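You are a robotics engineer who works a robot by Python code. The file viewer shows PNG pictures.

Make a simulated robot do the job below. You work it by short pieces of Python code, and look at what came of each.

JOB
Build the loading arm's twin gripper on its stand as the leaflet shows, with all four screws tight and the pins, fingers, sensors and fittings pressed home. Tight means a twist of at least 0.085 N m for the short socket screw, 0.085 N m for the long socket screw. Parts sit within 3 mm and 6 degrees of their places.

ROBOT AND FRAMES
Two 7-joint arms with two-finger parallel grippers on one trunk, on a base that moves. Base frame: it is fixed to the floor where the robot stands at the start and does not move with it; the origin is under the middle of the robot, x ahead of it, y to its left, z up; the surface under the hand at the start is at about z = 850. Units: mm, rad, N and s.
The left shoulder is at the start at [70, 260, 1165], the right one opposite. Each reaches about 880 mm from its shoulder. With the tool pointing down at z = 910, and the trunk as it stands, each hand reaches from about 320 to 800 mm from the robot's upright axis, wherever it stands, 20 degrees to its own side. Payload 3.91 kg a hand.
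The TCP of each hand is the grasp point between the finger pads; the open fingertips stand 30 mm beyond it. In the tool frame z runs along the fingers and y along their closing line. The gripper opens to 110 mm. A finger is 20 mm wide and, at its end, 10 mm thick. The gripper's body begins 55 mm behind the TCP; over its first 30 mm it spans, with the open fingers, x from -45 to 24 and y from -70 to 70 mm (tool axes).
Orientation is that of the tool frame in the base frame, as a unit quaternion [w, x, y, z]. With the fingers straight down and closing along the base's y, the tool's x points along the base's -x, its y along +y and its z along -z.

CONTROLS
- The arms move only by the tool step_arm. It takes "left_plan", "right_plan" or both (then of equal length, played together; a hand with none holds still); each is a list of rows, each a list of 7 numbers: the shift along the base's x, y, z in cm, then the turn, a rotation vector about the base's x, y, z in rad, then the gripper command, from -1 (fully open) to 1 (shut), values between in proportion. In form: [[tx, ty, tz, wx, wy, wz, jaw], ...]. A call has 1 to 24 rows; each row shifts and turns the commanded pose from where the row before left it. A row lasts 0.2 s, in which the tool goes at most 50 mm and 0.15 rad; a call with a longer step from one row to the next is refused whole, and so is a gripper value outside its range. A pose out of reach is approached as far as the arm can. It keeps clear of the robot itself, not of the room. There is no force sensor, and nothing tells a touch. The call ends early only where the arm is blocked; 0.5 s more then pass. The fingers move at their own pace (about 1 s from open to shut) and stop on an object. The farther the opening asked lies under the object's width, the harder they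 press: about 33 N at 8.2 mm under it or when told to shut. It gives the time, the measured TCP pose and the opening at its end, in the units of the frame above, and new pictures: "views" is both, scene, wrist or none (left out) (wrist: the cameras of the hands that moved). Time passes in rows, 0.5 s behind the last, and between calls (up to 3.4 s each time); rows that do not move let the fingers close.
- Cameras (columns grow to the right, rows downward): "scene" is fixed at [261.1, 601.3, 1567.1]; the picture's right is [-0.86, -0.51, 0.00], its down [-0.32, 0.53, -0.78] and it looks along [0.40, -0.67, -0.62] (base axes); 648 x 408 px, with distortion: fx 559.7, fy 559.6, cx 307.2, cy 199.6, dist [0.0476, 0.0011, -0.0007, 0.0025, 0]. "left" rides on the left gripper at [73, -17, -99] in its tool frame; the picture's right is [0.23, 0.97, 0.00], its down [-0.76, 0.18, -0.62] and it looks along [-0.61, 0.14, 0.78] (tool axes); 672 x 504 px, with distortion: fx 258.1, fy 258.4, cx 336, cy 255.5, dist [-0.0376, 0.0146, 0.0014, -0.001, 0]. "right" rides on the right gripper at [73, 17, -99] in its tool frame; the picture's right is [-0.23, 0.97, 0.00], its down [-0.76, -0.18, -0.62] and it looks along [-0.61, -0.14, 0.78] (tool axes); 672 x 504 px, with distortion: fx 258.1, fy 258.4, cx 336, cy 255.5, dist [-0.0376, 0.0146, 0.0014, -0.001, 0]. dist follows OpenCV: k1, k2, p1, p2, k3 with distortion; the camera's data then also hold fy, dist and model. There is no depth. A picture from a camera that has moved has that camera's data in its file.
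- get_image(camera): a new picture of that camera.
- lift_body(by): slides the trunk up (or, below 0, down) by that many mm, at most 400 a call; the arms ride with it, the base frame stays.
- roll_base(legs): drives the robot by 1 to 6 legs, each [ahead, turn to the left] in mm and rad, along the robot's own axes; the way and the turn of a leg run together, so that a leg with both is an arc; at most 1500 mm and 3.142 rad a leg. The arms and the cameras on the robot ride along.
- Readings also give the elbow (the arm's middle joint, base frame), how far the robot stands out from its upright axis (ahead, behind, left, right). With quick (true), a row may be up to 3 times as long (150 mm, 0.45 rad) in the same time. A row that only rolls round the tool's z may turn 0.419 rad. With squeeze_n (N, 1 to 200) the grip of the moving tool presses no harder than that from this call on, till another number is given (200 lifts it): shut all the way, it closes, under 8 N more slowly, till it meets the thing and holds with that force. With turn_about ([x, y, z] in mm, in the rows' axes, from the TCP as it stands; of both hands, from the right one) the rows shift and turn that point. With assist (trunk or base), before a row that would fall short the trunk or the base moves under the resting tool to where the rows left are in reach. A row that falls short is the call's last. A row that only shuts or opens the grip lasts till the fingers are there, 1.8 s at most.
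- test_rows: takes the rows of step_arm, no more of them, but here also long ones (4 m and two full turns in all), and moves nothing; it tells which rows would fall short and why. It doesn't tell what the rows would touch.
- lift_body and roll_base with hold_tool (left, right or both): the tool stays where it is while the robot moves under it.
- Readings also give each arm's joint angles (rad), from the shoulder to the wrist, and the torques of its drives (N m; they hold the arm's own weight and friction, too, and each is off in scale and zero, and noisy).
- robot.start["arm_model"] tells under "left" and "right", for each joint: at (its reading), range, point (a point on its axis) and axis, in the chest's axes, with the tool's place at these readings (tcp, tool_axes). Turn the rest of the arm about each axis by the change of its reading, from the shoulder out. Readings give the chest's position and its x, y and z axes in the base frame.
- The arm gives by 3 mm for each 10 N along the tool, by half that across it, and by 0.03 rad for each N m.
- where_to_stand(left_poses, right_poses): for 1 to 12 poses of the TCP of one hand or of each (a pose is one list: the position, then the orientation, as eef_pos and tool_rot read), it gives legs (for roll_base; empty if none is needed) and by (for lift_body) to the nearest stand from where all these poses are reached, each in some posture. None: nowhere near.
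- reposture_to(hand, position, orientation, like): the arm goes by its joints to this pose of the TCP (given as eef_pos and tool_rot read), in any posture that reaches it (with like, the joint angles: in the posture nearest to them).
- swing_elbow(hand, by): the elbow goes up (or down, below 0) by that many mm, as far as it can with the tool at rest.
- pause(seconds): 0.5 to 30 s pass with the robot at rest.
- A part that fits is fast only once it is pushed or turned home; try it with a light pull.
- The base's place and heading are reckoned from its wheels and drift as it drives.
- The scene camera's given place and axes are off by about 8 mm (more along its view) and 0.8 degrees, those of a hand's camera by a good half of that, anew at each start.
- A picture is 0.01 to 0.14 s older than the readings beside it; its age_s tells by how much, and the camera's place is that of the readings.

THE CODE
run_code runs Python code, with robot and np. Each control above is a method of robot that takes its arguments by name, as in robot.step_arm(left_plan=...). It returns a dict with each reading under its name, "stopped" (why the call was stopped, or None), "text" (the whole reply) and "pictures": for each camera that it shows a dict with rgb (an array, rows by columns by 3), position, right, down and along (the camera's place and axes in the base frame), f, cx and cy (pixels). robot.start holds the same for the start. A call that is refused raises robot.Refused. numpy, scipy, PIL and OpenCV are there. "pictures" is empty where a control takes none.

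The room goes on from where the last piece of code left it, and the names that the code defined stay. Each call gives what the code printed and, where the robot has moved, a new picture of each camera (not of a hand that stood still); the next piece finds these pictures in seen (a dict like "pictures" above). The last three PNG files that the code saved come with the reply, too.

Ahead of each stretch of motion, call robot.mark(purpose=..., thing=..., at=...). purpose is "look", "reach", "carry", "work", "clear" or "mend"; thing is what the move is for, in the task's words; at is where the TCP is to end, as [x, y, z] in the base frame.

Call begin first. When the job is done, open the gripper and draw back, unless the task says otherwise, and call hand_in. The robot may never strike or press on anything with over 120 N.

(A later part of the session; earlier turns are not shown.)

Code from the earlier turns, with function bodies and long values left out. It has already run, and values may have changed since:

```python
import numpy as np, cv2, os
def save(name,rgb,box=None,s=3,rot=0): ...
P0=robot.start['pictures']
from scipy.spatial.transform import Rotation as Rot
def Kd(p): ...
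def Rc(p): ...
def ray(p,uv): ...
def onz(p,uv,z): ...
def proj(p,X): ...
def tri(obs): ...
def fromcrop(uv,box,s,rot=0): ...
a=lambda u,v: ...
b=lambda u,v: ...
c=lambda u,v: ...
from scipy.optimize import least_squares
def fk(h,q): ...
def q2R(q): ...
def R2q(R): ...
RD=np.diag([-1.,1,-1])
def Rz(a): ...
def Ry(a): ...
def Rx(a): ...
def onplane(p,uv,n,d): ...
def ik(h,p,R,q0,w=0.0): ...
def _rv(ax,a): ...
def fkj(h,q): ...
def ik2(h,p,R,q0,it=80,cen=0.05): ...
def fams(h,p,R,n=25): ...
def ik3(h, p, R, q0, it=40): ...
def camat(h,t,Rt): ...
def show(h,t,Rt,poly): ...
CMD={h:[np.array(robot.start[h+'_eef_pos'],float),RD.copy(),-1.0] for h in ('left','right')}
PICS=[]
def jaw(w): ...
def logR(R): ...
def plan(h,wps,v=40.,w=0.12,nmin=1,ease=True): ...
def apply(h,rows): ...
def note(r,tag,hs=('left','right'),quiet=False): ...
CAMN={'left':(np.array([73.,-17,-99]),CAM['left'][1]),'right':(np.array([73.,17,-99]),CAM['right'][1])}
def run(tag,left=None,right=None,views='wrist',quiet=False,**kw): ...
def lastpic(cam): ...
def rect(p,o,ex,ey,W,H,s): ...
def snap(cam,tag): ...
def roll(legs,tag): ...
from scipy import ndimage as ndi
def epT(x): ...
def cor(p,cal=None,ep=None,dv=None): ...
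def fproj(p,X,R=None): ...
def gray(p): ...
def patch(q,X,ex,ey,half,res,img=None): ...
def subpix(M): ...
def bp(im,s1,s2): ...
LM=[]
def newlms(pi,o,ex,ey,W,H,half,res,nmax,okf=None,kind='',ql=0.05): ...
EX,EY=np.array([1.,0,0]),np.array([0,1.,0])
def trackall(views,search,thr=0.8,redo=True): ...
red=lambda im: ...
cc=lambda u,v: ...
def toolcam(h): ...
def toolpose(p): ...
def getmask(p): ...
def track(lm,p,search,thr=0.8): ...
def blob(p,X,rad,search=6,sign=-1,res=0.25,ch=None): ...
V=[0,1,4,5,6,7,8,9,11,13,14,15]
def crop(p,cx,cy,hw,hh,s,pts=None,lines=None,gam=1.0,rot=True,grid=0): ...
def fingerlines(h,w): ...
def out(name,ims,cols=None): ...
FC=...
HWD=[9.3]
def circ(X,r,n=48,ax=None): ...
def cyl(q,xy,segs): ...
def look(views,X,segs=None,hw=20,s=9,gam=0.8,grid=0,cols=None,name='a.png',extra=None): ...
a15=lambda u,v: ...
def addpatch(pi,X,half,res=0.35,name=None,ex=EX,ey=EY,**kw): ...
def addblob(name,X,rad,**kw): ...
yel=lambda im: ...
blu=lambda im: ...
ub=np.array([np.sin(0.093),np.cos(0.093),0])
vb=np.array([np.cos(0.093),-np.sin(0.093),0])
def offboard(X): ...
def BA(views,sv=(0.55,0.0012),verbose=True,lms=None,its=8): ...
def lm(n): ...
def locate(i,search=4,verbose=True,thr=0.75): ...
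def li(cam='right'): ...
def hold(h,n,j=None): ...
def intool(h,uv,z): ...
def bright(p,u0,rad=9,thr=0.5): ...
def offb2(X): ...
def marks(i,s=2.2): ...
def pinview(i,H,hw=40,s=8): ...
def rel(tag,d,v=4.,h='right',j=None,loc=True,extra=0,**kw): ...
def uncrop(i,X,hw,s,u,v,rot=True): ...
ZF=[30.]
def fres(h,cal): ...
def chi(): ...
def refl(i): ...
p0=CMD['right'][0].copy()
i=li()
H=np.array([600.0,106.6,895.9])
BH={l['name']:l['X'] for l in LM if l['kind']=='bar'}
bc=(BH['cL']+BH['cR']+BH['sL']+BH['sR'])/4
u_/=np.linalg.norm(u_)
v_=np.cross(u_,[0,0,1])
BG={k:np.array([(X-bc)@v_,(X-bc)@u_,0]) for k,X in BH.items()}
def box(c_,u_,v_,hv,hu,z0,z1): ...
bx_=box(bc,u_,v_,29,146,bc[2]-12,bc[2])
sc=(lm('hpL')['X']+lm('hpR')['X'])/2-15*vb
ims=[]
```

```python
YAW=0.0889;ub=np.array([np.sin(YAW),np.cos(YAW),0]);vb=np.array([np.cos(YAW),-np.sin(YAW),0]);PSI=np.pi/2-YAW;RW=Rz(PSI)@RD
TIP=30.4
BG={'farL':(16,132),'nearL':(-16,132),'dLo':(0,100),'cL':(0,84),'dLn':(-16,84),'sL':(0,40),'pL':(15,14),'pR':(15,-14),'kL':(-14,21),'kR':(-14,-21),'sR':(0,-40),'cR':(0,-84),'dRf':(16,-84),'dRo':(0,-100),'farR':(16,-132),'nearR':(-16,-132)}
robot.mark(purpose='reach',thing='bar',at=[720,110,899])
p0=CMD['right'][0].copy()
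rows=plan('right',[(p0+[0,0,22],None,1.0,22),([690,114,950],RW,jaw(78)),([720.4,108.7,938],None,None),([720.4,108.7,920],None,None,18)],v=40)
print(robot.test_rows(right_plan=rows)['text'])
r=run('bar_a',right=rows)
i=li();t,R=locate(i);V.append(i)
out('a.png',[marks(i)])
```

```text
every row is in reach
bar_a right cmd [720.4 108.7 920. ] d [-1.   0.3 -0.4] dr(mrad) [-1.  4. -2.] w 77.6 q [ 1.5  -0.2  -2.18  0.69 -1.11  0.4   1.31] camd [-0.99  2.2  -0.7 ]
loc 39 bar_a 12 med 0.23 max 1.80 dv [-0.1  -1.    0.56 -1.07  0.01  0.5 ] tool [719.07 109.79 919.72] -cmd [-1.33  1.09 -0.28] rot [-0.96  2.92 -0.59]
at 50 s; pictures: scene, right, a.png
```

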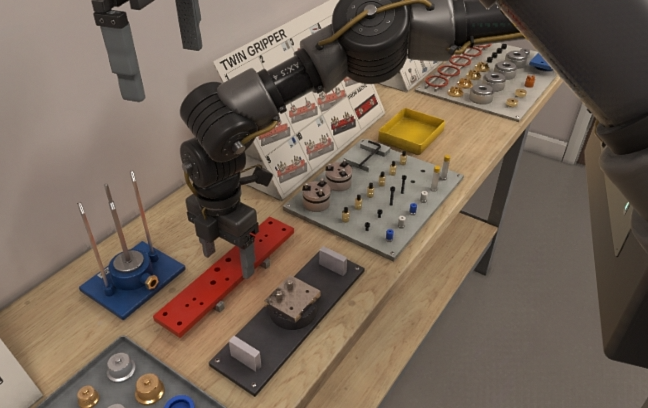

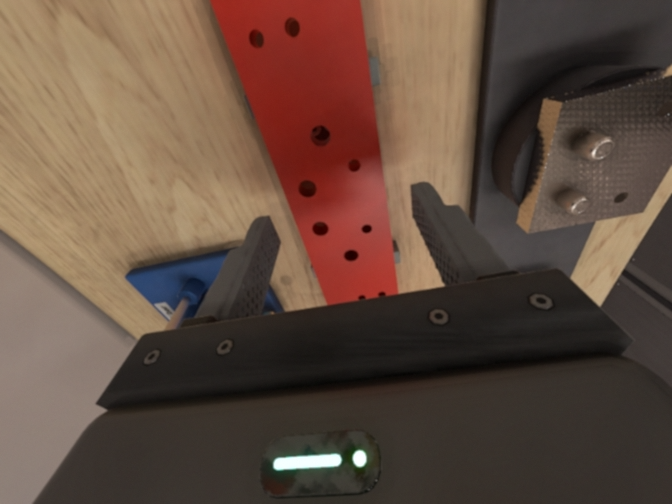

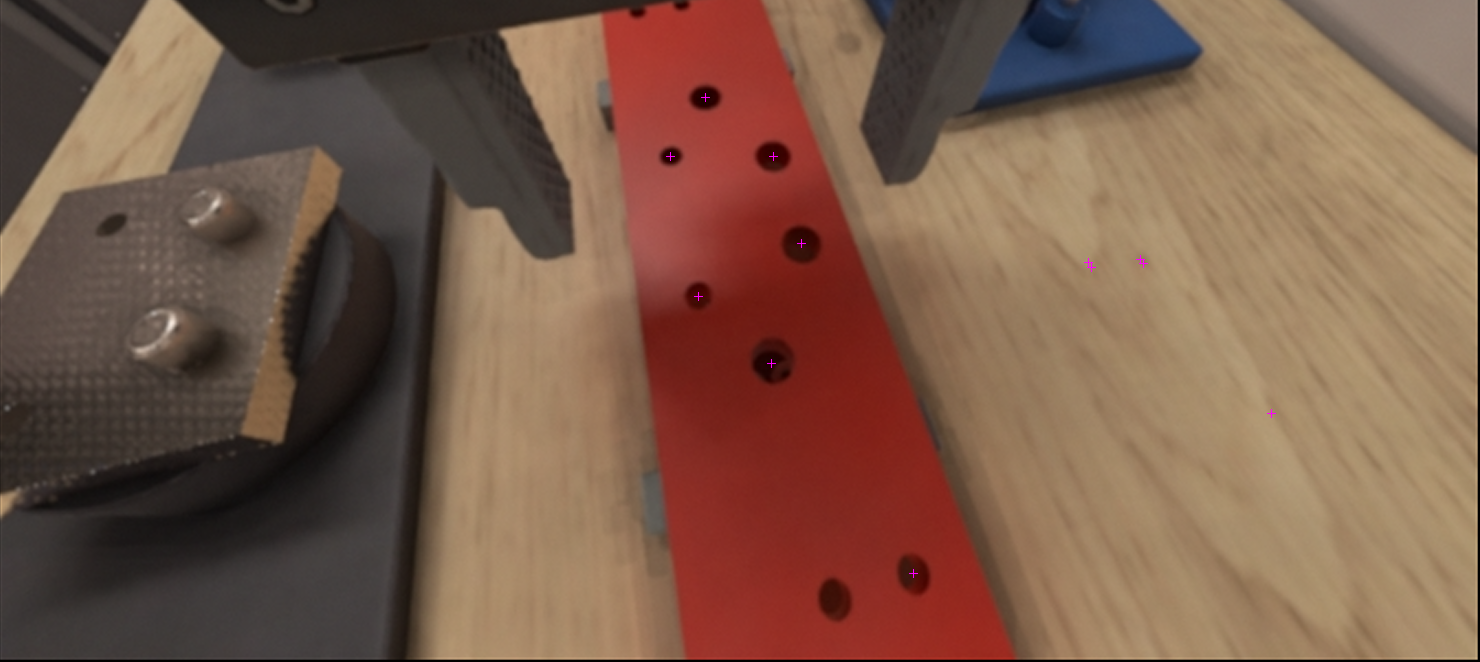

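```python
def edgefit(p,X,rad,sign=-1,ch=None,rng_=1.3,q=None,e1=EX,e2=EY,angs=None,fixr=False,usemask=True):
    """circle on the plane through X by radial edges -> centre, radius, rms, inlier share"""
    q=cor(p) if q is None else q
    img=gray(p) if ch is None else ch(p['rgb'].astype(np.float32));X=np.array(X,float)
    th=np.linspace(0,2*np.pi,48,endpoint=False) if angs is None else angs
    Dv=np.cos(th)[:,None]*e1+np.sin(th)[:,None]*e2;r_=rad
    for it in range(3):
        rs=r_+np.arange(-rng_,rng_+.01,0.05)
        uv=fproj(q,X+Dv[:,None,:]*rs[None,:,None])[0]
        if uv.min()<1 or uv[...,0].max()>img.shape[1]-2 or uv[...,1].max()>img.shape[0]-2: return None
        pr=ndi.map_coordinates(img[max(0,int(uv[...,1].min())-6):int(uv[...,1].max())+7,max(0,int(uv[...,0].min())-6):int(uv[...,0].max())+7],[uv[...,1]-max(0,int(uv[...,1].min())-6),uv[...,0]-max(0,int(uv[...,0].min())-6)],order=3,mode='nearest')
        g=-sign*ndi.gaussian_filter1d(pr,4,axis=1,order=1,mode='nearest');k=g.argmax(1);gm=g.max(1)
        ok=(k>2)&(k<len(rs)-3)&(gm>0.25*np.percentile(gm,75))
        if usemask: ok&=getmask(p)[uv[:,len(rs)//2,1].astype(int),uv[:,len(rs)//2,0].astype(int)]
        if ok.sum()<0.45*len(th): return None
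        A=np.c_[np.cos(th),np.sin(th),np.ones(len(th))][ok];b_=rs[k][ok];w=np.ones(ok.sum())
        if fixr: A=A[:,:2];b_=b_-rad
        for _ in range(6):
            s=np.linalg.lstsq(A*w[:,None],b_*w,rcond=None)[0];e_=A@s-b_;w=1/np.sqrt(1+(e_/0.12)**2)
        X=X+s[0]*e1+s[1]*e2
        if not fixr: r_=s[2]
    return X,r_,float(np.median(np.abs(e_))),float((np.abs(e_)<0.3).sum()/len(th))
for k in ('sL','pL','pR','kL','kR','sR','cR','dRf','dRo','farR','nearR'):
    o_=[]
    for ii in (20,27,39):
        f_=edgefit(PICS[ii],lm(k)['X'],4.8 if k[0] in 'sp' else 4 if k[0] in 'fn' else 3,ch=red)
        if f_: o_.append('%s r%.2f e%.2f %.2f'%((f_[0]-lm(k)['X'])[:2],*f_[1:]))
    print(k,o_)
```

```text
sL ['[ 0.13 -0.15] r4.45 e0.05 0.96', '[ 0.11 -0.11] r4.65 e0.05 1.00', '[0.02 0.01] r4.69 e0.05 1.00']
pL ['[ 0.21 -0.16] r4.79 e0.06 1.00', '[ 0.13 -0.06] r4.91 e0.05 1.00', '[ 0.09 -0.03] r5.02 e0.05 1.00']
pR ['[ 0.2  -0.24] r4.77 e0.08 1.00', '[ 0.2  -0.14] r4.95 e0.05 1.00', '[ 0.08 -0.15] r5.09 e0.05 1.00']
kL ['[ 0.07 -0.03] r2.84 e0.05 1.00', '[ 0.04 -0.04] r2.95 e0.05 1.00', '[-0.02  0.04] r2.97 e0.05 1.00']
kR ['[ 0.06 -0.12] r2.87 e0.05 1.00', '[ 0.09 -0.03] r3.07 e0.05 1.00', '[ 0.02 -0.07] r3.27 e0.05 1.00']
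sR ['[ 0.04 -0.21] r4.70 e0.06 1.00', '[ 0.05 -0.12] r4.83 e0.05 1.00', '[ 0.09 -0.05] r4.95 e0.05 0.96']
cR ['[ 0.04 -0.11] r2.69 e0.05 1.00', '[ 0.02 -0.06] r2.93 e0.05 1.00', '[ 0.02 -0.08] r3.06 e0.00 1.00']
dRf ['[ 0.1  -0.12] r2.77 e0.05 1.00', '[ 0.06 -0.08] r2.90 e0.05 1.00', '[-0.02 -0.07] r3.05 e0.03 1.00']
dRo ['[ 0.  -0.1] r2.77 e0.05 1.00', '[ 0.03 -0.05] r2.97 e0.05 1.00']
farR ['[ 0.06 -0.03] r3.86 e0.05 1.00']
nearR ['[-0.03 -0.06] r3.89 e0.04 1.00']
at 50 s; pictures: none, as the robot has not moved
```

```python
_blob0=blob
def blob(p,X,rad,search=6,sign=-1,res=0.25,ch=None):
    u=_blob0(p,X,rad,search,sign,res,ch)
    if u is None or rad<2.5: return u
    q=cor(p);Y=onz(q,u,X[2])
    if np.linalg.norm(Y-q['position'])/p['f']>1.3: return u
    f_=edgefit(p,Y,rad,sign,ch,q=q)
    if f_ is None or f_[3]<0.7: return None
    return fproj(q,f_[0])[0]
RADS=lambda k:5.0 if k[0]=='p' else 4.8 if k[0]=='s' else 3.9 if k[0] in 'fn' else 3.0
for l in LM:
    if l['kind']=='bar':
        l['rad']=RADS(l['name']);l['until']=39;l['sig']=0.12
        for k in V:
            u=blob(PICS[k],l['X'],l['rad'],2,ch=red)
            if u is None: l['obs'].pop(k,None)
            else: l['obs'][k]=u
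def offb3(X):
    s=(X-[586,122,0]);sv_,su=s@vb,s@ub
    return (sv_>180 and su<-10 and sv_<275 and su>-170) or (60<sv_<88 and -170<su<-20)
n0=len(LM);print(newlms(39,np.array([900,330,850]),-EY,-EX,420,450,8,0.4,20,offb3,'wood',0.00001))
for l in LM[n0:]: l['sig']=0.25;l['iso']=0.04;l['zg']='wood'
trackall([k for k in V if k>=20 and k!=28],2.5,0.75,redo=False);BA(V,verbose=[39])
bc=np.mean([lm(k)['X']-BG[k][0]*vb-BG[k][1]*ub for k in BG],0);t,R=toolpose(PICS[39]);print(bc,t)
d_=np.r_[bc[:2],bc[2]-12+2.2+TIP]-t;print(d_)
p0=CMD['right'][0].copy()
r=run('bar_g',right=plan('right',[(p0+[d_[0],d_[1],-10],None,jaw(68)),(p0+d_,None,jaw(68))],v=10,ease=False)+hold('right',1,jaw(68))+hold('right',1,1.0))
def barpose(i,z0=None,names=None,guess=None):
    """pose of the bar's top face in the tool frame"""
    p=PICS[i];tc=toolcam('right');tc['rgb']=p['rgb']
    Rb=np.array([[0,-1,0],[-1,0,0],[0,0,-1.]]);x=np.array([0,0,z0,0,0,0.]) if guess is None else guess.copy()
    for it in range(3):
        Rr=Rot.from_rotvec(x[3:]).as_matrix()@Rb;obs=[]
        for k in (names or BG):
            X=x[:3]+Rr@[BG[k][0],BG[k][1],0];f_=edgefit(p,X,RADS(k),ch=red,q=tc,e1=Rr[:,0],e2=Rr[:,1],rng_=2.0 if it==0 else 1.2)
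            if f_ and f_[3]>0.7: obs.append((k,fproj(tc,f_[0])[0]))
        G=np.array([[*BG[k],0] for k,_ in obs])*0.9987;U=np.array([u for _,u in obs])
        s=least_squares(lambda y:(fproj(tc,y[:3]+G@(Rot.from_rotvec(y[3:]).as_matrix()@Rb).T)[0]-U).ravel(),x,x_scale=[1,1,1,.01,.01,.01]);x=s.x
    print('bar in tool',x[:3],x[3:]*1e3,[k for k,_ in obs],'rms',np.sqrt(np.mean(s.fun**2)).round(3));return x
i=li();locate(i);xb0=barpose(i,20.6)
robot.mark(purpose='carry',thing='bar',at=[586,122,928])
p0=CMD['right'][0].copy()
r=run('bar_u',right=plan('right',[(p0+[0,0,14],None,None,10),(p0+[-12,1,52],None,None,24),(p0+[-60,5,64],None,None,30),([588,121,956],None,None,28)]))
i=li();t,R=locate(i);V.append(i);xb=barpose(i,guess=xb0)
```

```text
1
left [ 4.37 -1.77 12.35 -4.18  3.77 -0.7 ] sd [0.19 0.2  0.27 1.03 0.91 0.78]
right [-2.4   2.73  1.93  3.81 -1.37  1.9 ] sd [0.13 0.15 0.26 0.63 0.59 0.55]
scene [-3.74  8.64 -9.83 -7.38 -4.45 10.73] sd [1.01 0.94 0.75 0.89 0.99 0.78]
{0: array([-0.75,  3.53,  4.83])} {'bar': 877.85, 'body': 896.65, 'wood': 849.82, 'fit': 881.87, 'fl': 895.9}
39 right bar_a 13 med 0.08 max 0.21 [-0.05 -0.94  0.39 -0.59 -0.07  0.47]
[720.44 109.76 877.85] [719.13 109.9  919.59]
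[  1.32  -0.13 -21.14]
bar_g right cmd [721.7 108.6 898.9] d [-1.1  1.8  0.6] dr(mrad) [-1.  4. -0.] w 57.9 q [ 1.45 -0.23 -2.23  0.6  -1.09  0.44  1.29] camd [-1.7   1.04 -0.66]
loc 40 bar_g 6 med 0.23 max 0.36 dv [ 1.   -0.42  1.15 -0.09 -1.37 -0.8 ] tool [720.73 109.15 899.26] -cmd [-0.98  0.58  0.4 ] rot [-0.45  2.44  0.51]
bar in tool [-0.49 -0.05 21.48] [ 3.06 -1.41 -0.3 ] ['sL', 'pL', 'pR', 'kL', 'kR', 'sR', 'cR', 'dRf'] rms 0.046
bar_u right cmd [588. 121. 956.] d [ 1.5  1.9 -2.1] dr(mrad) [-1.  7. -0.] w 57.9 q [ 1.58 -0.05 -1.93  1.43 -1.22  0.07  1.8 ] camd [ 1.31  1.8  -1.  ]
loc 41 bar_u 12 med 0.07 max 0.15 dv [ 0.51 -0.33  0.42 -0.12 -0.61 -0.57] tool [589.54 122.39 955.3 ] -cmd [ 1.54  1.39 -0.7 ] rot [-0.6   3.53 -1.02]
bar in tool [-0.49 -0.08 21.47] [1.94 0.56 0.25] ['sL', 'pL', 'pR', 'kL', 'kR', 'sR', 'cR', 'dRf'] rms 0.046
at 54 s; pictures: scene, right
```

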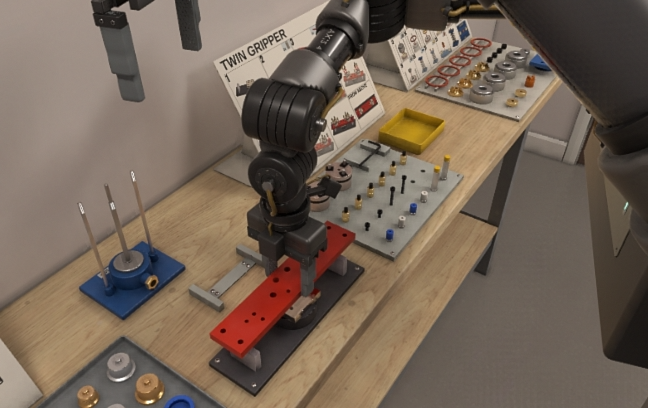

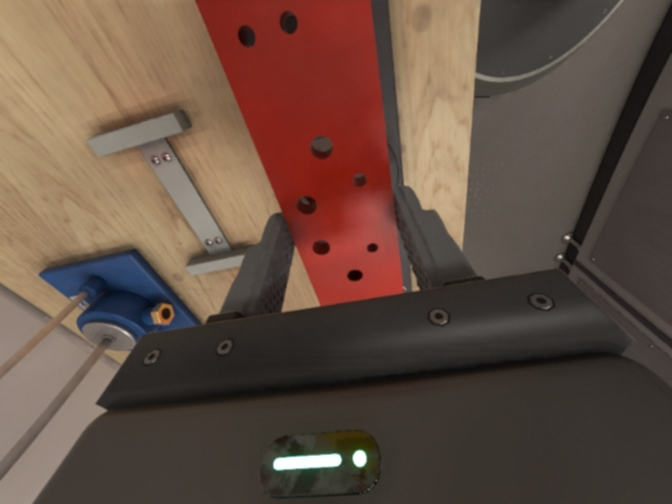

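```python
FG={'hpL':(15,14),'hpR':(15,-14),'hkL':(-14,21),'hkR':(-14,-21)}
SC=np.mean([lm(k)['X']-FG[k][0]*vb-FG[k][1]*ub for k in FG],0);print(SC,[lm(k)['X']-FG[k][0]*vb-FG[k][1]*ub-SC for k in FG])
Rb0=np.array([[0,-1,0],[-1,0,0],[0,0,-1.]])
def barerr(i):
    t,R=toolpose(PICS[i]);Rr=R@Rot.from_rotvec(xb[3:]).as_matrix()@Rb0;cb=t+R@xb[:3]-12*Rr[:,2]
    er=logR(Rz(-YAW)@Rr.T);print('bar bottom centre',cb,'to go',SC-cb,'rot to go',er*1e3);return SC-cb,er
d_,er=barerr(41)
r=run('bar_b',right=plan('right',[(CMD['right'][0]+[d_[0],d_[1],d_[2]+13.5],Rot.from_rotvec(er).as_matrix()@CMD['right'][1],None)],v=5,ease=False))
i=li();t,R=locate(i);d_,er=barerr(i)
```

```text
[585.97 121.76 895.9 ] [array([-0.09,  0.06, -0.02]), array([0.01, 0.05, 0.  ]), array([ 0.03, -0.07,  0.01]), array([ 0.05, -0.03,  0.01])]
bar bottom centre [589.57 122.84 921.82] to go [ -3.6   -1.08 -25.92] rot to go [ 1.33 -1.65  1.27]
bar_b right cmd [584.4 119.9 943.6] d [-0.8  0.2  0.5] dr(mrad) [-2.  9. -1.] w 57.9 q [ 1.56 -0.05 -1.93  1.44 -1.21  0.04  1.81] camd [-0.02  0.34  0.65]
loc 42 bar_b 12 med 0.16 max 0.30 dv [ 0.39 -0.17 -0.01  0.09  0.15 -0.45] tool [584.36 119.89 943.98] -cmd [-0.04 -0.03  0.4 ] rot [-1.65  5.53 -1.85]
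bar bottom centre [584.37 120.35 910.51] to go [  1.6    1.41 -14.6 ] rot to go [ 1.04 -2.    0.83]
at 55 s; pictures: scene, right
```

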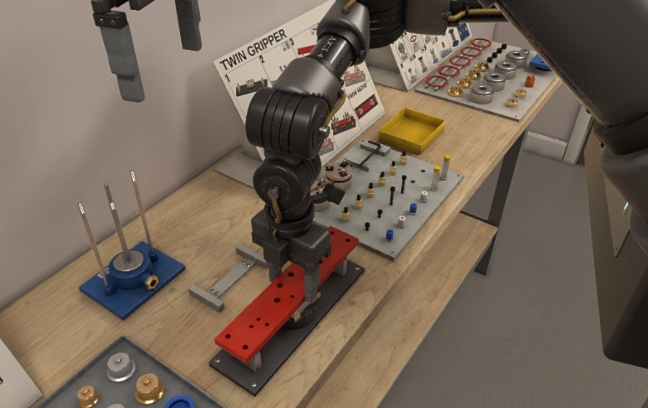

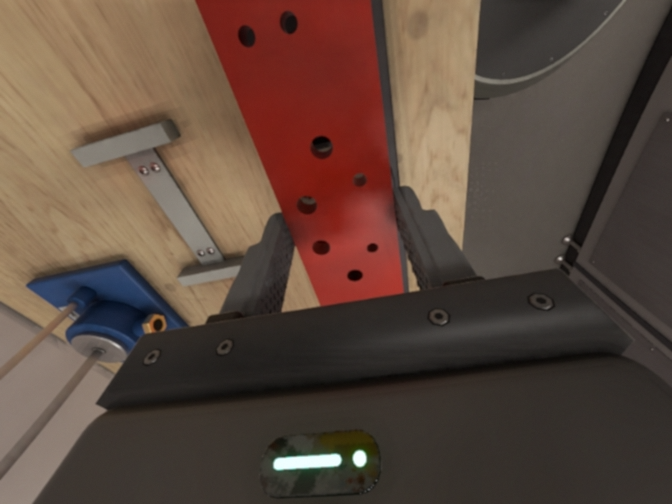

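```python
r=run('bar_c',right=plan('right',[(CMD['right'][0]+[d_[0],d_[1],-1],Rot.from_rotvec(er*0.7).as_matrix()@CMD['right'][1],None,2.5),(CMD['right'][0]+[d_[0],d_[1],-2.6],None,None,2)],ease=False))
i=li();t,R=locate(i);d_,er=barerr(i)
if np.linalg.norm(d_[:2])<0.6:
    r=rel('bar_d',[d_[0]/2,d_[1]/2,-6],v=3);i=li();d_,er=barerr(i);barpose(i,guess=xb)
```

```text
bar_c right cmd [586.  121.3 941. ] d [-1.5  0.2 -1.6] dr(mrad) [-3. 10. -2.] w 57.9 q [ 1.55 -0.06 -1.94  1.43 -1.21  0.04  1.8 ] camd [0.78 0.82 0.04]
loc 43 bar_c 10 med 0.10 max 0.25 dv [-0.35 -0.31  0.27 -0.2   0.19 -1.14] tool [585.91 121.47 940.89] -cmd [-0.09  0.13 -0.09] rot [-3.14  7.45 -3.06]
bar bottom centre [585.91 121.9  907.42] to go [  0.06  -0.14 -11.52] rot to go [ 1.81 -2.52  1.46]
bar_d right cmd [586.  121.3 935. ] d [-0.   0.4 -0.7] dr(mrad) [-2.  9. -2.] w 57.9 q [ 1.54 -0.06 -1.94  1.41 -1.2   0.03  1.79] camd [0.05 1.19 0.04]
loc 44 bar_d 8 med 0.08 max 0.28 dv [-0.15  0.03 -0.25 -0.02  0.26  0.93] tool [585.66 122.02 934.37] -cmd [-0.37  0.76 -0.61] rot [-3.72  5.54 -3.8 ]
  torques [25.65, 1.96, 8.81, 0.19, 0.18, 0.29, -0.15] chest z 1306.3
bar bottom centre [585.72 122.44 900.9 ] to go [ 0.25 -0.67 -5.  ] rot to go [ 2.4 -0.6  2.2]
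bar in tool [-0.52 -0.07 21.39] [8.   2.3  0.56] ['sL', 'pL', 'pR', 'kL', 'kR', 'sR', 'cR', 'dRf'] rms 0.066
at 57 s; pictures: scene, right
```

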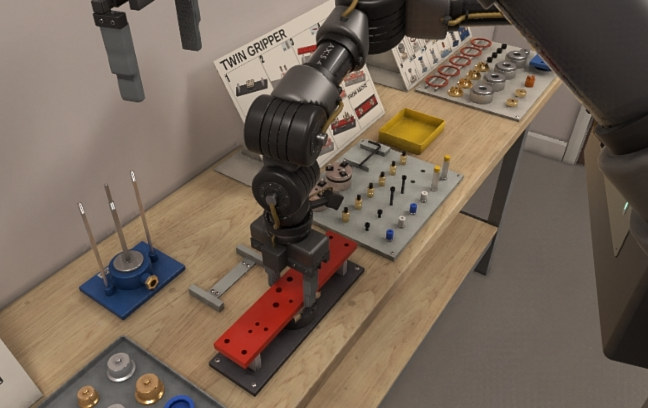

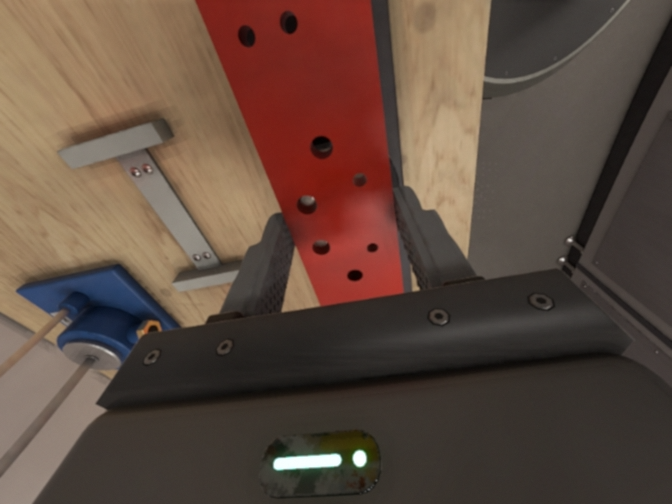

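```python
r=rel('bar_e',[0,0,-11],v=3);i=li();d_,er=barerr(i);barpose(i,guess=xb)
save('a.png',PICS[i]['rgb'],(260,120,420,290),6,2)
```

```text
bar_e right cmd [586.  121.3 924. ] d [-1.   0.4  4.5] dr(mrad) [-2.  9. -2.] w 57.9 q [ 1.53 -0.07 -1.95  1.4  -1.2   0.03  1.78] camd [-0.35  1.49  5.24]
loc 45 bar_e 7 med 0.12 max 0.23 dv [ 0.21 -0.29  0.35 -0.19 -0.37 -0.57] tool [585.55 122.01 929.16] -cmd [-0.48  0.75  5.18] rot [-3.96  5.1  -2.25]
  torques [20.43, 1.32, 5.96, -0.53, 0.61, -0.1, -0.01] chest z 1308.0
bar bottom centre [585.63 122.43 895.69] to go [ 0.34 -0.66  0.21] rot to go [ 2.63 -0.17  0.65]
bar in tool [-0.48 -0.12 21.5 ] [-15.49   2.69   0.7 ] ['sL', 'pL', 'pR', 'kL', 'kR', 'sR', 'cR', 'dRf'] rms 0.145
at 58 s; pictures: scene, right, a.png
```

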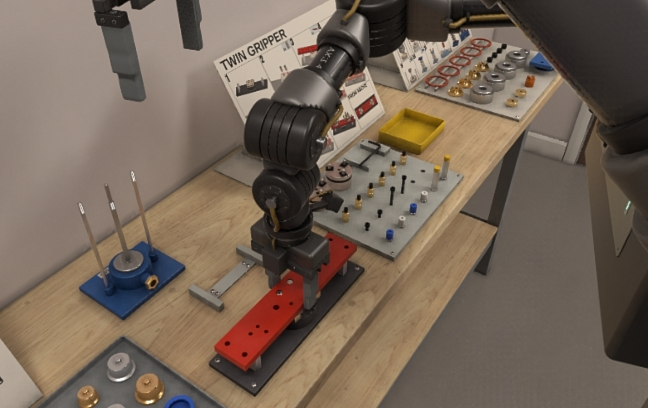

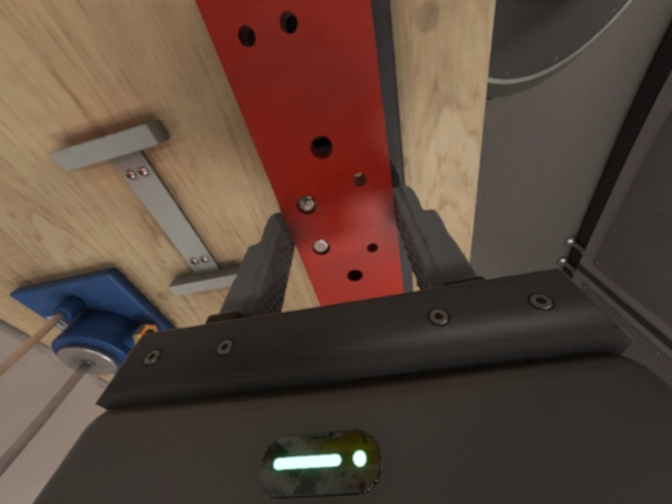

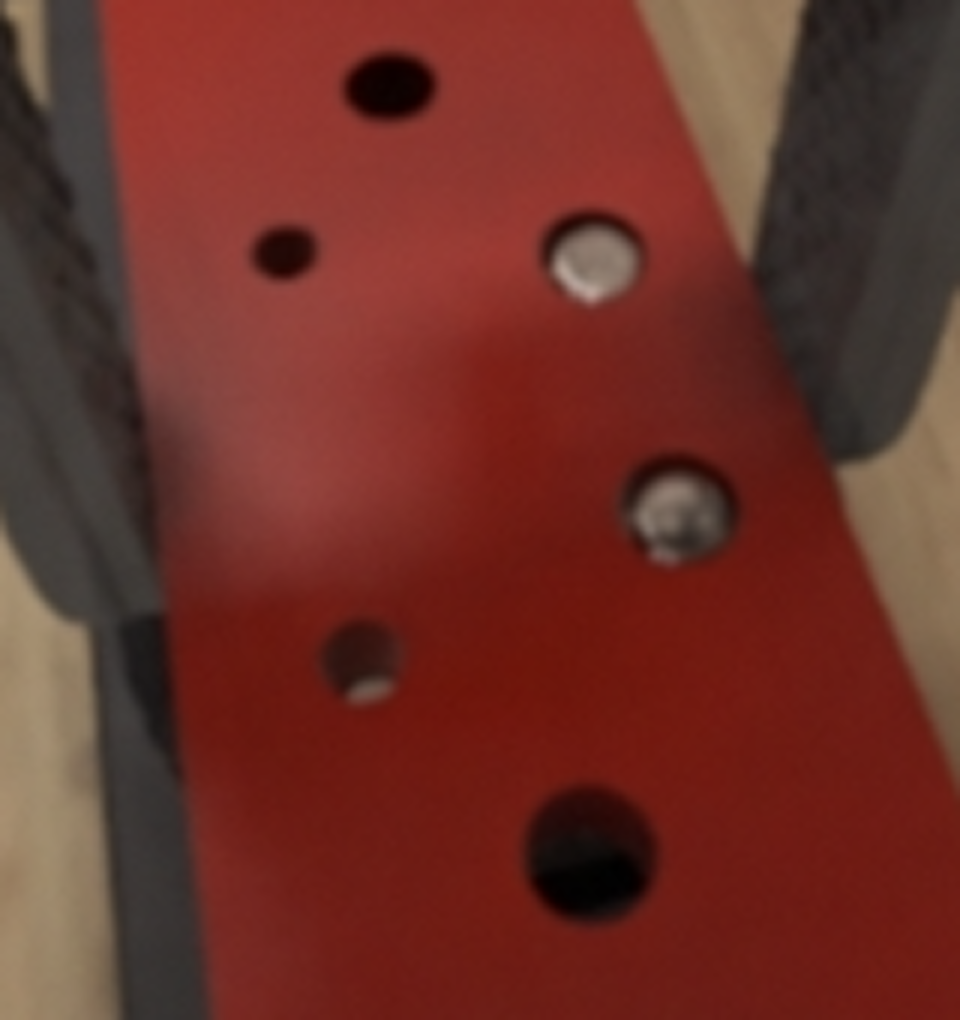

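```python
robot.mark(purpose='clear',thing='bar',at=[586,115,975])
p0=CMD['right'][0].copy()
r=run('bar_r',right=plan('right',[(p0+[0,0,5],None,None)],v=6,ease=False)+hold('right',1,jaw(74))+[[0,0,1.0,0,0,0,jaw(74)],[0,-.2,2.0,0,0,0,jaw(74)],[0,-.8,1.5,0,0,0,jaw(60)]])
i=li();locate(i);V.append(i);V+= [42,44]
BC=SC+[-0.3,0.6,12]
for k in BG:
    if k[0]!='p': LM.append(dict(X=BC+BG[k][0]*vb+BG[k][1]*ub,rad=RADS(k),obs={},kind='bar2',name='B'+k,ch=red,search=3,since=45,sig=0.12))
for l in LM:
    if l['kind']=='bar2':
        u=blob(PICS[i],l['X'],l['rad'],3,ch=red)
        if u is not None: print(l['name'],onz(cor(PICS[i]),u,BC[2])-l['X'])
G0=lambda row,col:np.array([547.3,-341.5,859.9])+(5-col)*46*ub+(row-1)*48*vb
ims=[]
for col,zt in((0,880),(1,880),(2,902),(3,902)):
    ims+=look([13,0,7,8,15 if col>1 else 1],G0(1,col)+[0,0,(zt-860)/2],[(2.5,860,zt-5),(4.25,zt-5,zt)],hw=18,s=8,name=None,gam=.6)
out('a.png',ims,5)
```

```text
bar_r right cmd [586.  111.3 974. ] d [-2.5  2.1  2.3] dr(mrad) [-2.  6.  1.] w 59.8 q [ 1.64 -0.03 -1.94  1.52 -1.21  0.09  1.86] camd [-3.25  1.59  1.44]
loc 46 bar_r 14 med 0.09 max 0.79 dv [ 0.46 -0.03  0.31  0.15 -0.43 -0.83] tool [583.   112.7  975.58] -cmd [-3.03  1.44  1.6 ] rot [-1.42  1.95  0.7 ]
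BcL [-0.09 -0.31  0.  ]
BdLn [-0.   -0.37  0.  ]
BsL [-0.08 -0.3   0.  ]
BkL [-0.04 -0.28  0.  ]
BkR [-0.06 -0.05  0.  ]
BsR [-0.13  0.    0.  ]
BcR [-0.22  0.04  0.  ]
BdRf [-0.14  0.03  0.  ]
at 60 s; pictures: scene, right, a.png
```

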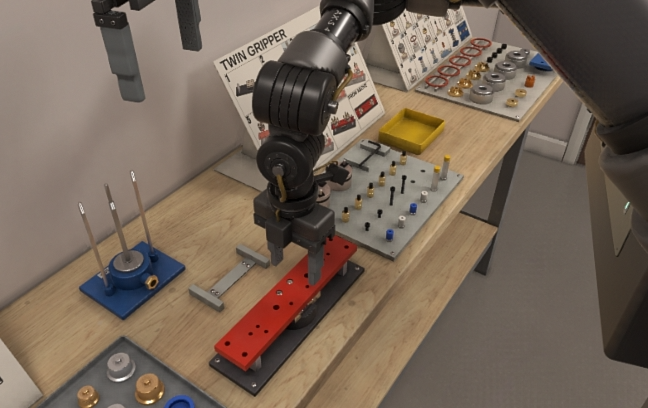

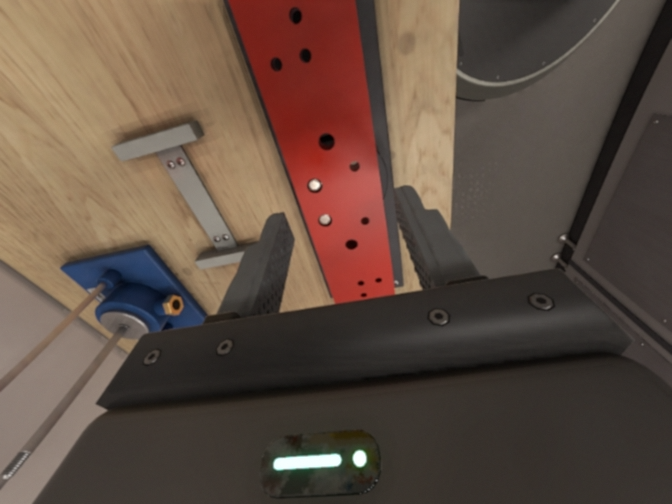

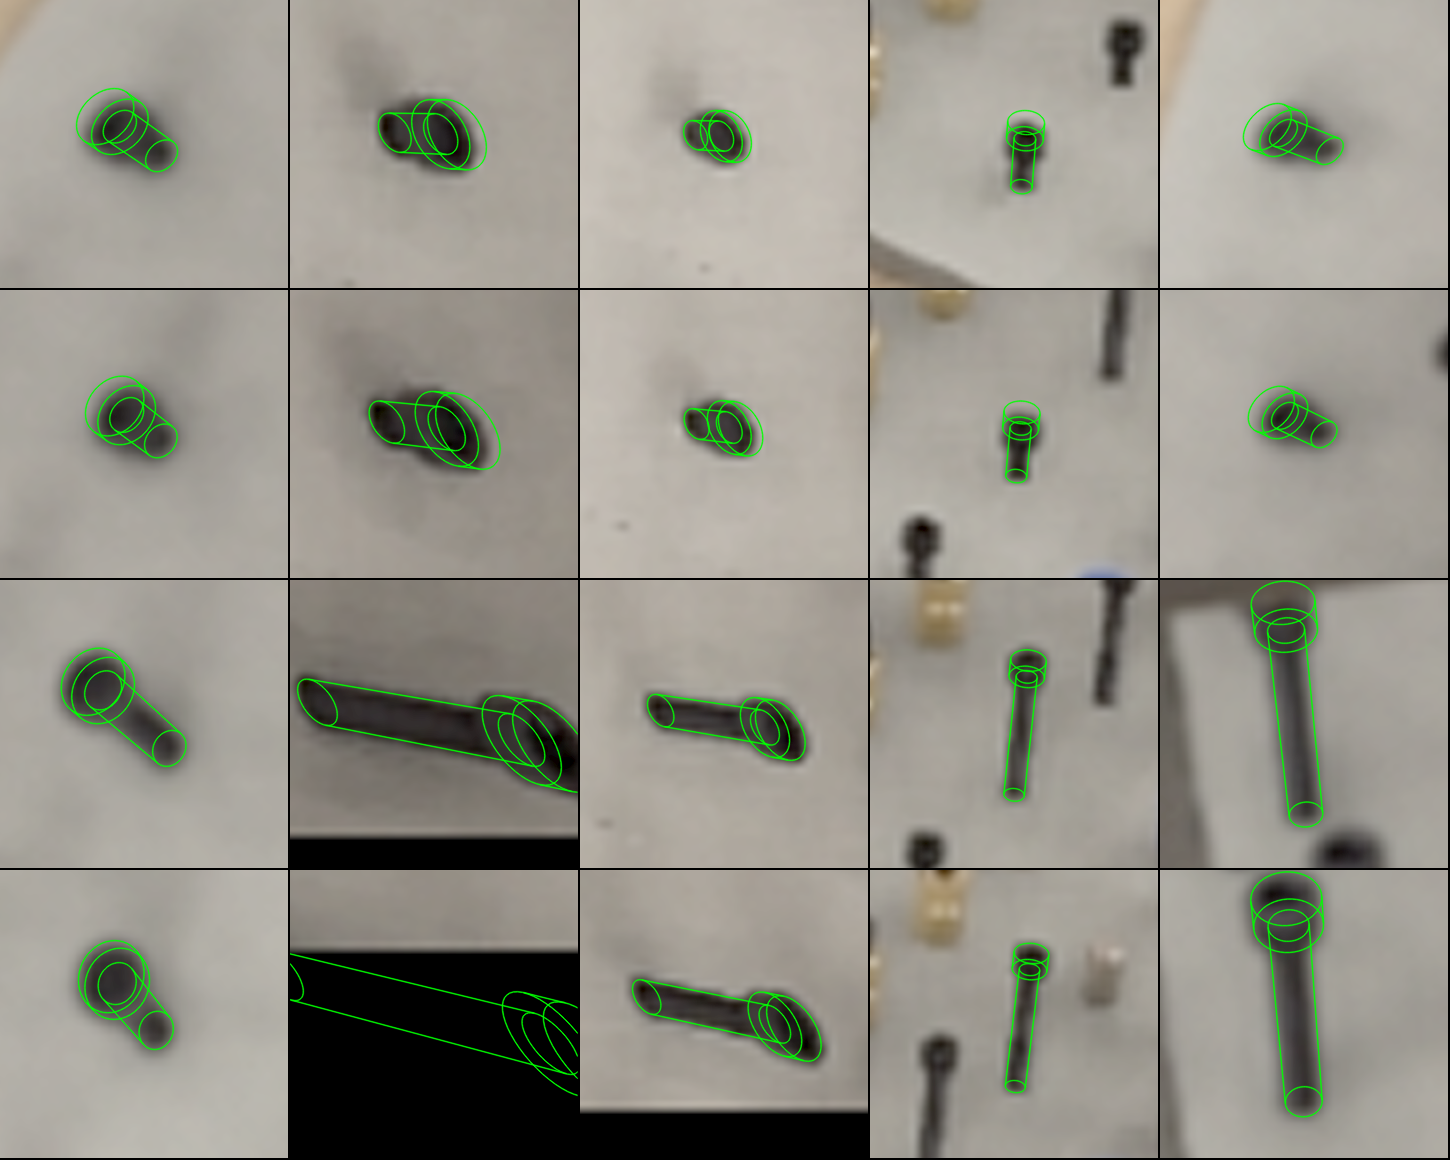

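```python
def silfit(views,model,x0,X0,hw=16,pri=None,tool=False,sig=None,ch=None,show=None,ss=2,maskf=None):
    """model(x)->list of (P0,P1,r) upright-ish cylinders; dark outline fit in several views"""
    D=[]
    for i in views:
        p=PICS[i];q=toolcam(p['cam']) if tool else cor(p);u=np.round(fproj(q,np.array(X0,float))[0]).astype(int);H,W=p['rgb'].shape[:2]
        xa,xb_,ya,yb=max(u[0]-hw,0),min(u[0]+hw,W),max(u[1]-hw,0),min(u[1]+hw,H)
        uu,vv=np.meshgrid(xa-.5+(np.arange((xb_-xa)*ss)+.5)/ss,ya-.5+(np.arange((yb-ya)*ss)+.5)/ss)
        v=ray(q,np.c_[uu.ravel(),vv.ravel()]).reshape(*uu.shape,3)
        img=(gray(p) if ch is None else ch(p['rgb'].astype(np.float32)))[ya:yb,xa:xb_]
        m=getmask(p)[ya:yb,xa:xb_] if maskf is None else maskf(p)[ya:yb,xa:xb_]
        D.append((q['position'],v,img,m,np.linalg.norm(q['position']-X0)/p['f'],sig or (1.0 if p['cam']=='right' else 0.55)))
    def alpha(x,d):
        o,v,img,m,px,sg=d;dist=np.full(v.shape[:2],99.)
        for P0_,P1_,r_ in model(x):
            ax=P1_-P0_;Ln=np.linalg.norm(ax);ax=ax/Ln;va=v@ax
            A=o-P0_+v*(((P0_-o)@ax)/va)[...,None];Bv=v*(Ln/va)[...,None]-ax*Ln
            s=np.clip(-(A*Bv).sum(-1)/((Bv*Bv).sum(-1)+1e-9),0,1);dist=np.minimum(dist,np.linalg.norm(A+s[...,None]*Bv,axis=-1)-r_)
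        al=np.clip(.5-dist/(px/ss*1.5),0,1);al=cv2.GaussianBlur(al,(0,0),sg*ss*0.9)
        return cv2.resize(al,img.shape[::-1],interpolation=cv2.INTER_AREA),cv2.resize(dist,img.shape[::-1],interpolation=cv2.INTER_AREA)/px
    x=np.array(x0,float)
    for rep in range(2):
        Ws=[(np.abs(alpha(x,d)[1])<3.2)&d[3] for d in D]
        def f(y):
            o_=[]
            for d,w in zip(D,Ws):
                al=alpha(y,d)[0][w];yy,xx=np.nonzero(w);A=np.c_[al,(1-al),(1-al)*(xx-xx.mean()),(1-al)*(yy-yy.mean())];b_=d[2][w]
                c_=np.linalg.lstsq(A,b_,rcond=None)[0];o_.append((A@c_-b_)/(abs(c_[1]-c_[0])*0.06)/d[4]**.5*0.7)
            return np.r_[np.concatenate(o_),(y-x0)/pri if pri is not None else []]
        def jac(y):
            f0=f(y);return np.array([(f(y+0.02*e_)-f0)/0.02 for e_ in np.eye(len(y))]).T
        s=least_squares(f,x,jac,loss='soft_l1',max_nfev=15);x=s.x
    return x,np.sqrt(np.mean(s.fun**2)).round(2)
Z1=np.array([0,0,1.])
def screwmodel(x,zb=859.9): # x: head x,y,ztop, head r, head h, foot dx, dy
    top=np.array(x[:3]);foot=np.array([x[0]+x[5],x[1]+x[6],zb]);ax=(top-foot)/np.linalg.norm(top-foot)
    return [(foot,top-ax*x[4],2.5),(top-ax*x[4],top,x[3])]
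SCR={}
for col,zt,vs in((0,875.5,[13,0,7,8,1,11]),(1,875.5,[13,0,7,8,1,11]),(2,901,[13,7,8,11,1]),(3,901,[13,7,8,15,1,9])):
    g=G0(1,col);x,e_=silfit(vs,screwmodel,np.r_[g[:2],zt,4.25,5,0,0],g+[0,0,(zt-860)/2],hw=22,pri=np.array([3,3,3,.3,.5,.3,.3]));SCR[col]=x;print(col,g,x,e_)
```

```text
0 [ 567.72 -112.41  859.9 ] [ 567.44 -112.57  875.91    4.51    6.07    0.2     0.41] 0.57
1 [ 563.64 -158.23  859.9 ] [ 563.37 -158.43  876.01    4.51    6.37    0.06    0.49] 0.57
2 [ 559.55 -204.04  859.9 ] [ 559.26 -204.08  902.22    4.29    5.65    0.15    0.13] 0.56
3 [ 555.47 -249.86  859.9 ] [ 555.16 -249.8   902.42    4.29    5.86    0.32   -0.03] 0.68
at 60 s; pictures: none, as the robot has not moved
```

```python
def RY(psi): return Rz(psi)@RD
def plan2(h,wps,dpsi=0.,w=0.3,v=40.,upto=None,jw=None):
    """path with a roll about the vertical spread over its rows up to waypoint 'upto'"""
    p=CMD[h][0];R=CMD[h][1];Ls=[]
    for wp in wps:
        Ls.append(np.linalg.norm(np.array(wp[0])-p)/(wp[2] if len(wp)>2 else v));p=np.array(wp[0],float)
    a_,b_=upto if upto else (0,len(wps));tot=sum(Ls[a_:b_]);o=[];p=CMD[h][0];done=0
    for k,wp in enumerate(wps):
        dp=dpsi*Ls[k]/tot if a_<=k<b_ else 0;n=int(abs(dp)//1.5)+1
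        for m in range(1,n+1): o.append((p+(np.array(wp[0])-p)*m/n,Rz(done+dp*m/n)@R,wp[1],wp[2] if len(wp)>2 else v))
        done+=dp;p=np.array(wp[0],float)
    return plan(h,o,v=v,w=w)
CMD_R=CMD['right'][1];print(logR(CMD_R@RW.T))
X=SCR[1][:3];robot.mark(purpose='reach',thing='short socket screw',at=[563,-158,902])
rows=plan2('right',[([566,-135,968],jaw(22)),([X[0],X[1],945],jaw(22),25),([X[0],X[1],920],jaw(22),12)],np.pi,upto=(0,2))
print(len(rows),robot.test_rows(right_plan=rows)['text'])
r=run('s1a',right=rows,quick=True)
i=li();t,R=locate(i);V.append(i)
x,e_=silfit([i],screwmodel,SCR[1],X-[0,0,8],hw=22,pri=np.array([3,3,.2,.3,.5,.1,.1]));print(x,e_)
out('a.png',look([i],X-[0,0,8],[(2.5,860,870),(4.4,870,876)],hw=25,s=12,name=None,gam=.5)+look([i],X-[0,0,8],None,hw=25,s=12,name=None,gam=.4))
```

```text
[ 0. -0.  0.]
14 every row is in reach
s1a right cmd [ 563.4 -158.4  920. ] d [-1.7 -0.1 -0.2] dr(mrad) [1. 1. 4.] w 22.1 q [ 1.64  0.63 -2.19  2.08 -1.03 -0.22 -1.46] camd [-0.76  1.38 -2.38]
loc 47 s1a 3 med 0.10 max 0.11 dv [ 0.47  1.52  1.66  0.17 -0.82  0.36] tool [ 563.15 -155.58  919.31] -cmd [-0.22  2.85 -0.69] rot [0.43 2.28 4.02]
[ 563.19 -158.37  876.      4.5     6.      0.38    0.47] 1.21
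at 64 s; pictures: scene, right, a.png
```

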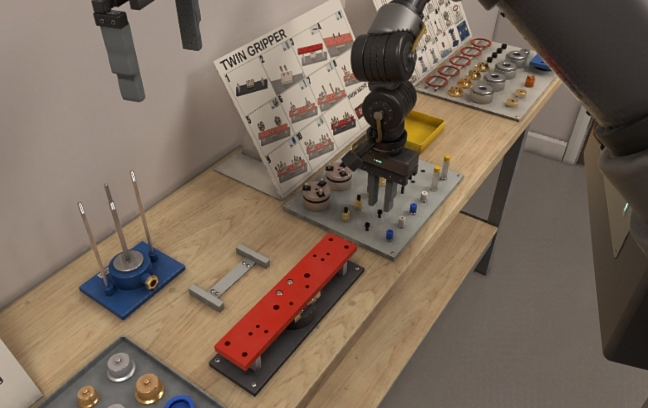

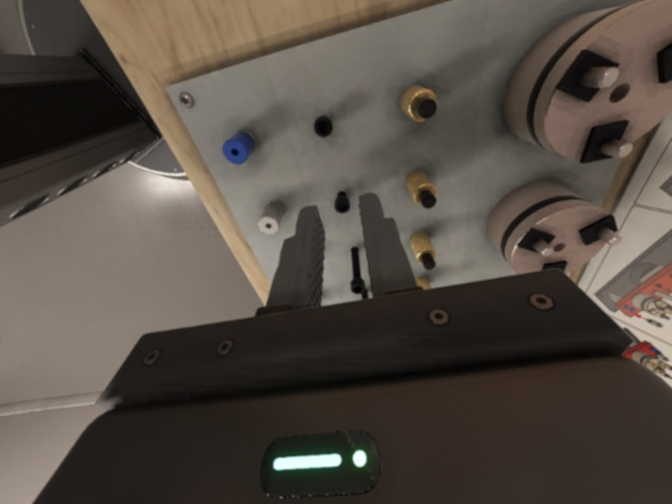

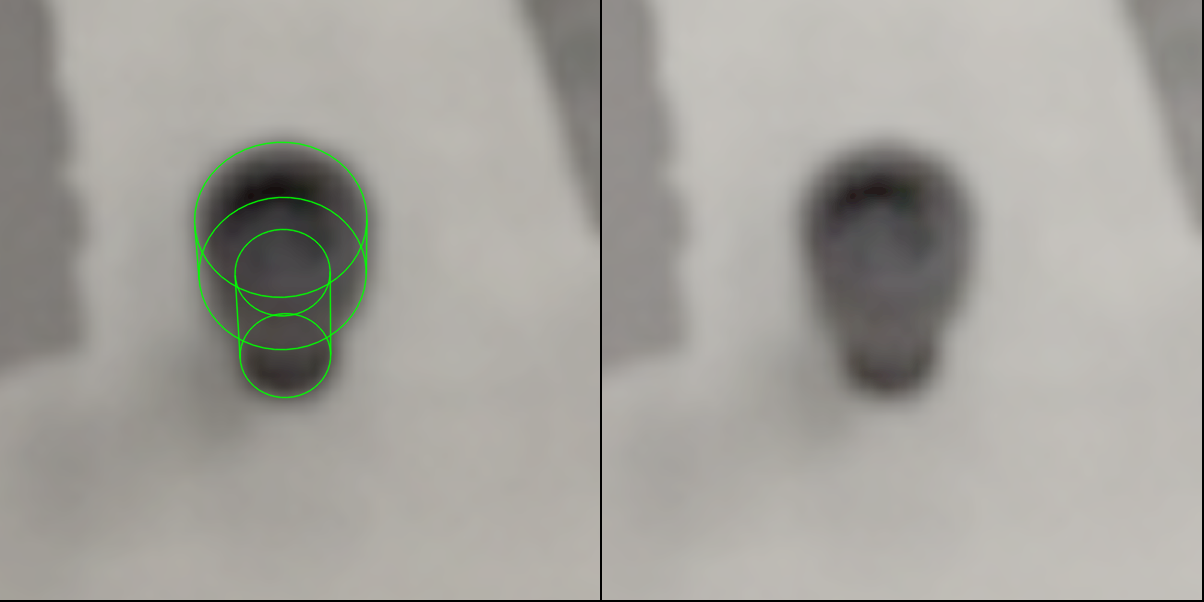

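```python
def fuse(p):
    """average the picture's stated pose with the TCP reading (independent noise)"""
    if p.get('fused') or p['cam']=='scene': return
    h=p['cam'];Rr=q2R(p['read'][h+'_tool_rot']);o,Q=CAMN[h];R1=Rc(p);R2=Rr@Q
    Rm=Rot.from_rotvec(0.5*logR(R2@R1.T)).as_matrix()@R1
    t1=p['position']-R1@Q.T@o;t2=np.array(p['read'][h+'_eef_pos']);old=cor(p)
    p['raw']=(p['position'].copy(),R1);p['tdiff']=np.r_[t2-t1,1e3*logR(R2@R1.T)]
    p['position']=(t1+t2)/2+Rm@Q.T@o;p['right'],p['down'],p['along']=Rm.T;p['fused']=True
    if 'dv' in p:
        new=cor(p,dv=np.zeros(6));p['dv']=np.r_[old['position']-new['position'],logR(Rc(old)@Rc(new).T)]
for p in PICS: fuse(p)
Dd=np.array([p['tdiff'] for p in PICS if p['cam']=='right']);print(Dd.mean(0),Dd.std(0))
_note0=note
def note(r,tag,hs=('left','right'),quiet=False):
    n=len(PICS);_note0(r,tag,hs,quiet)
    for p in PICS[n:]: fuse(p)
_snap0=snap
def snap(cam,tag):
    p=_snap0(cam,tag);fuse(p);return p
print([l.get('name',l['kind']) for l in LM if 47 in l['obs']])
for n in('body1','body2'):
    l=lm(n);print(n,[ (k,edgefit(PICS[k],l['X'],3.0)) for k in (47,13,0)])
XF=[0.]
def fres(h,cal):
    o,Q=CAMN[h];q=dict(P0[h]);R=Q@Rot.from_rotvec(cal[3:]).as_matrix();q['position']=o+Q@cal[:3]
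    return (fproj(q,np.array([(s*HWD[0]+XF[0],y,ZF[0]) for (s,y),u in FC[h]]),R)[0]-np.array([u for _,u in FC[h]])).ravel()
def chi(): return round(sum(np.sum((PICS[k]['dv']/np.array([.45]*3+[.001]*3))**2) for k in V if PICS[k]['cam']!='scene'),1)
for l in LM:
    if l['kind']=='bar2':
        u=blob(PICS[46],l['X'],l['rad'],3,ch=red)
        if u is not None: l['obs'][46]=u
for xf in (-1,1,0):
    XF[0]=xf;BA(V,sv=(.45,.001),verbose=False);print(xf,chi(),PICS[47]['dv'])
out('a.png',[marks(47)])
```

```text
[-0.33 -0.15 -0.07 -0.13  1.82 -0.64] [0.93 1.02 0.89 1.41 1.52 1.17]
['body1', 'body2', 'fit0']
body1 [(47, (array([ 688.95, -133.22,  896.65]), np.float64(3.230624124540701), 0.04696673730565237, 1.0)), (13, (array([ 688.85, -133.27,  896.65]), np.float64(2.4472417840735745), 0.061025024097473235, 1.0)), (0, (array([ 688.88, -133.27,  896.65]), np.float64(3.1752307578061254), 0.10053511085883082, 1.0))]
body2 [(47, (array([ 681.87, -212.82,  896.65]), np.float64(3.107945126104684), 0.05309904556977951, 1.0)), (13, (array([ 681.89, -213.02,  896.65]), np.float64(2.5824330849086463), 0.07552795473473162, 1.0)), (0, (array([ 681.95, -212.93,  896.65]), np.float64(3.1460221921291063), 0.05694478550985527, 1.0))]
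-1 127.4 [ 0.47  2.18  0.42  0.   -0.    0.  ]
1 91.5 [ 0.31  0.3   0.38 -0.   -0.    0.  ]
0 100.4 [ 0.39  1.24  0.4   0.   -0.    0.  ]
at 64 s; pictures: a.png
```

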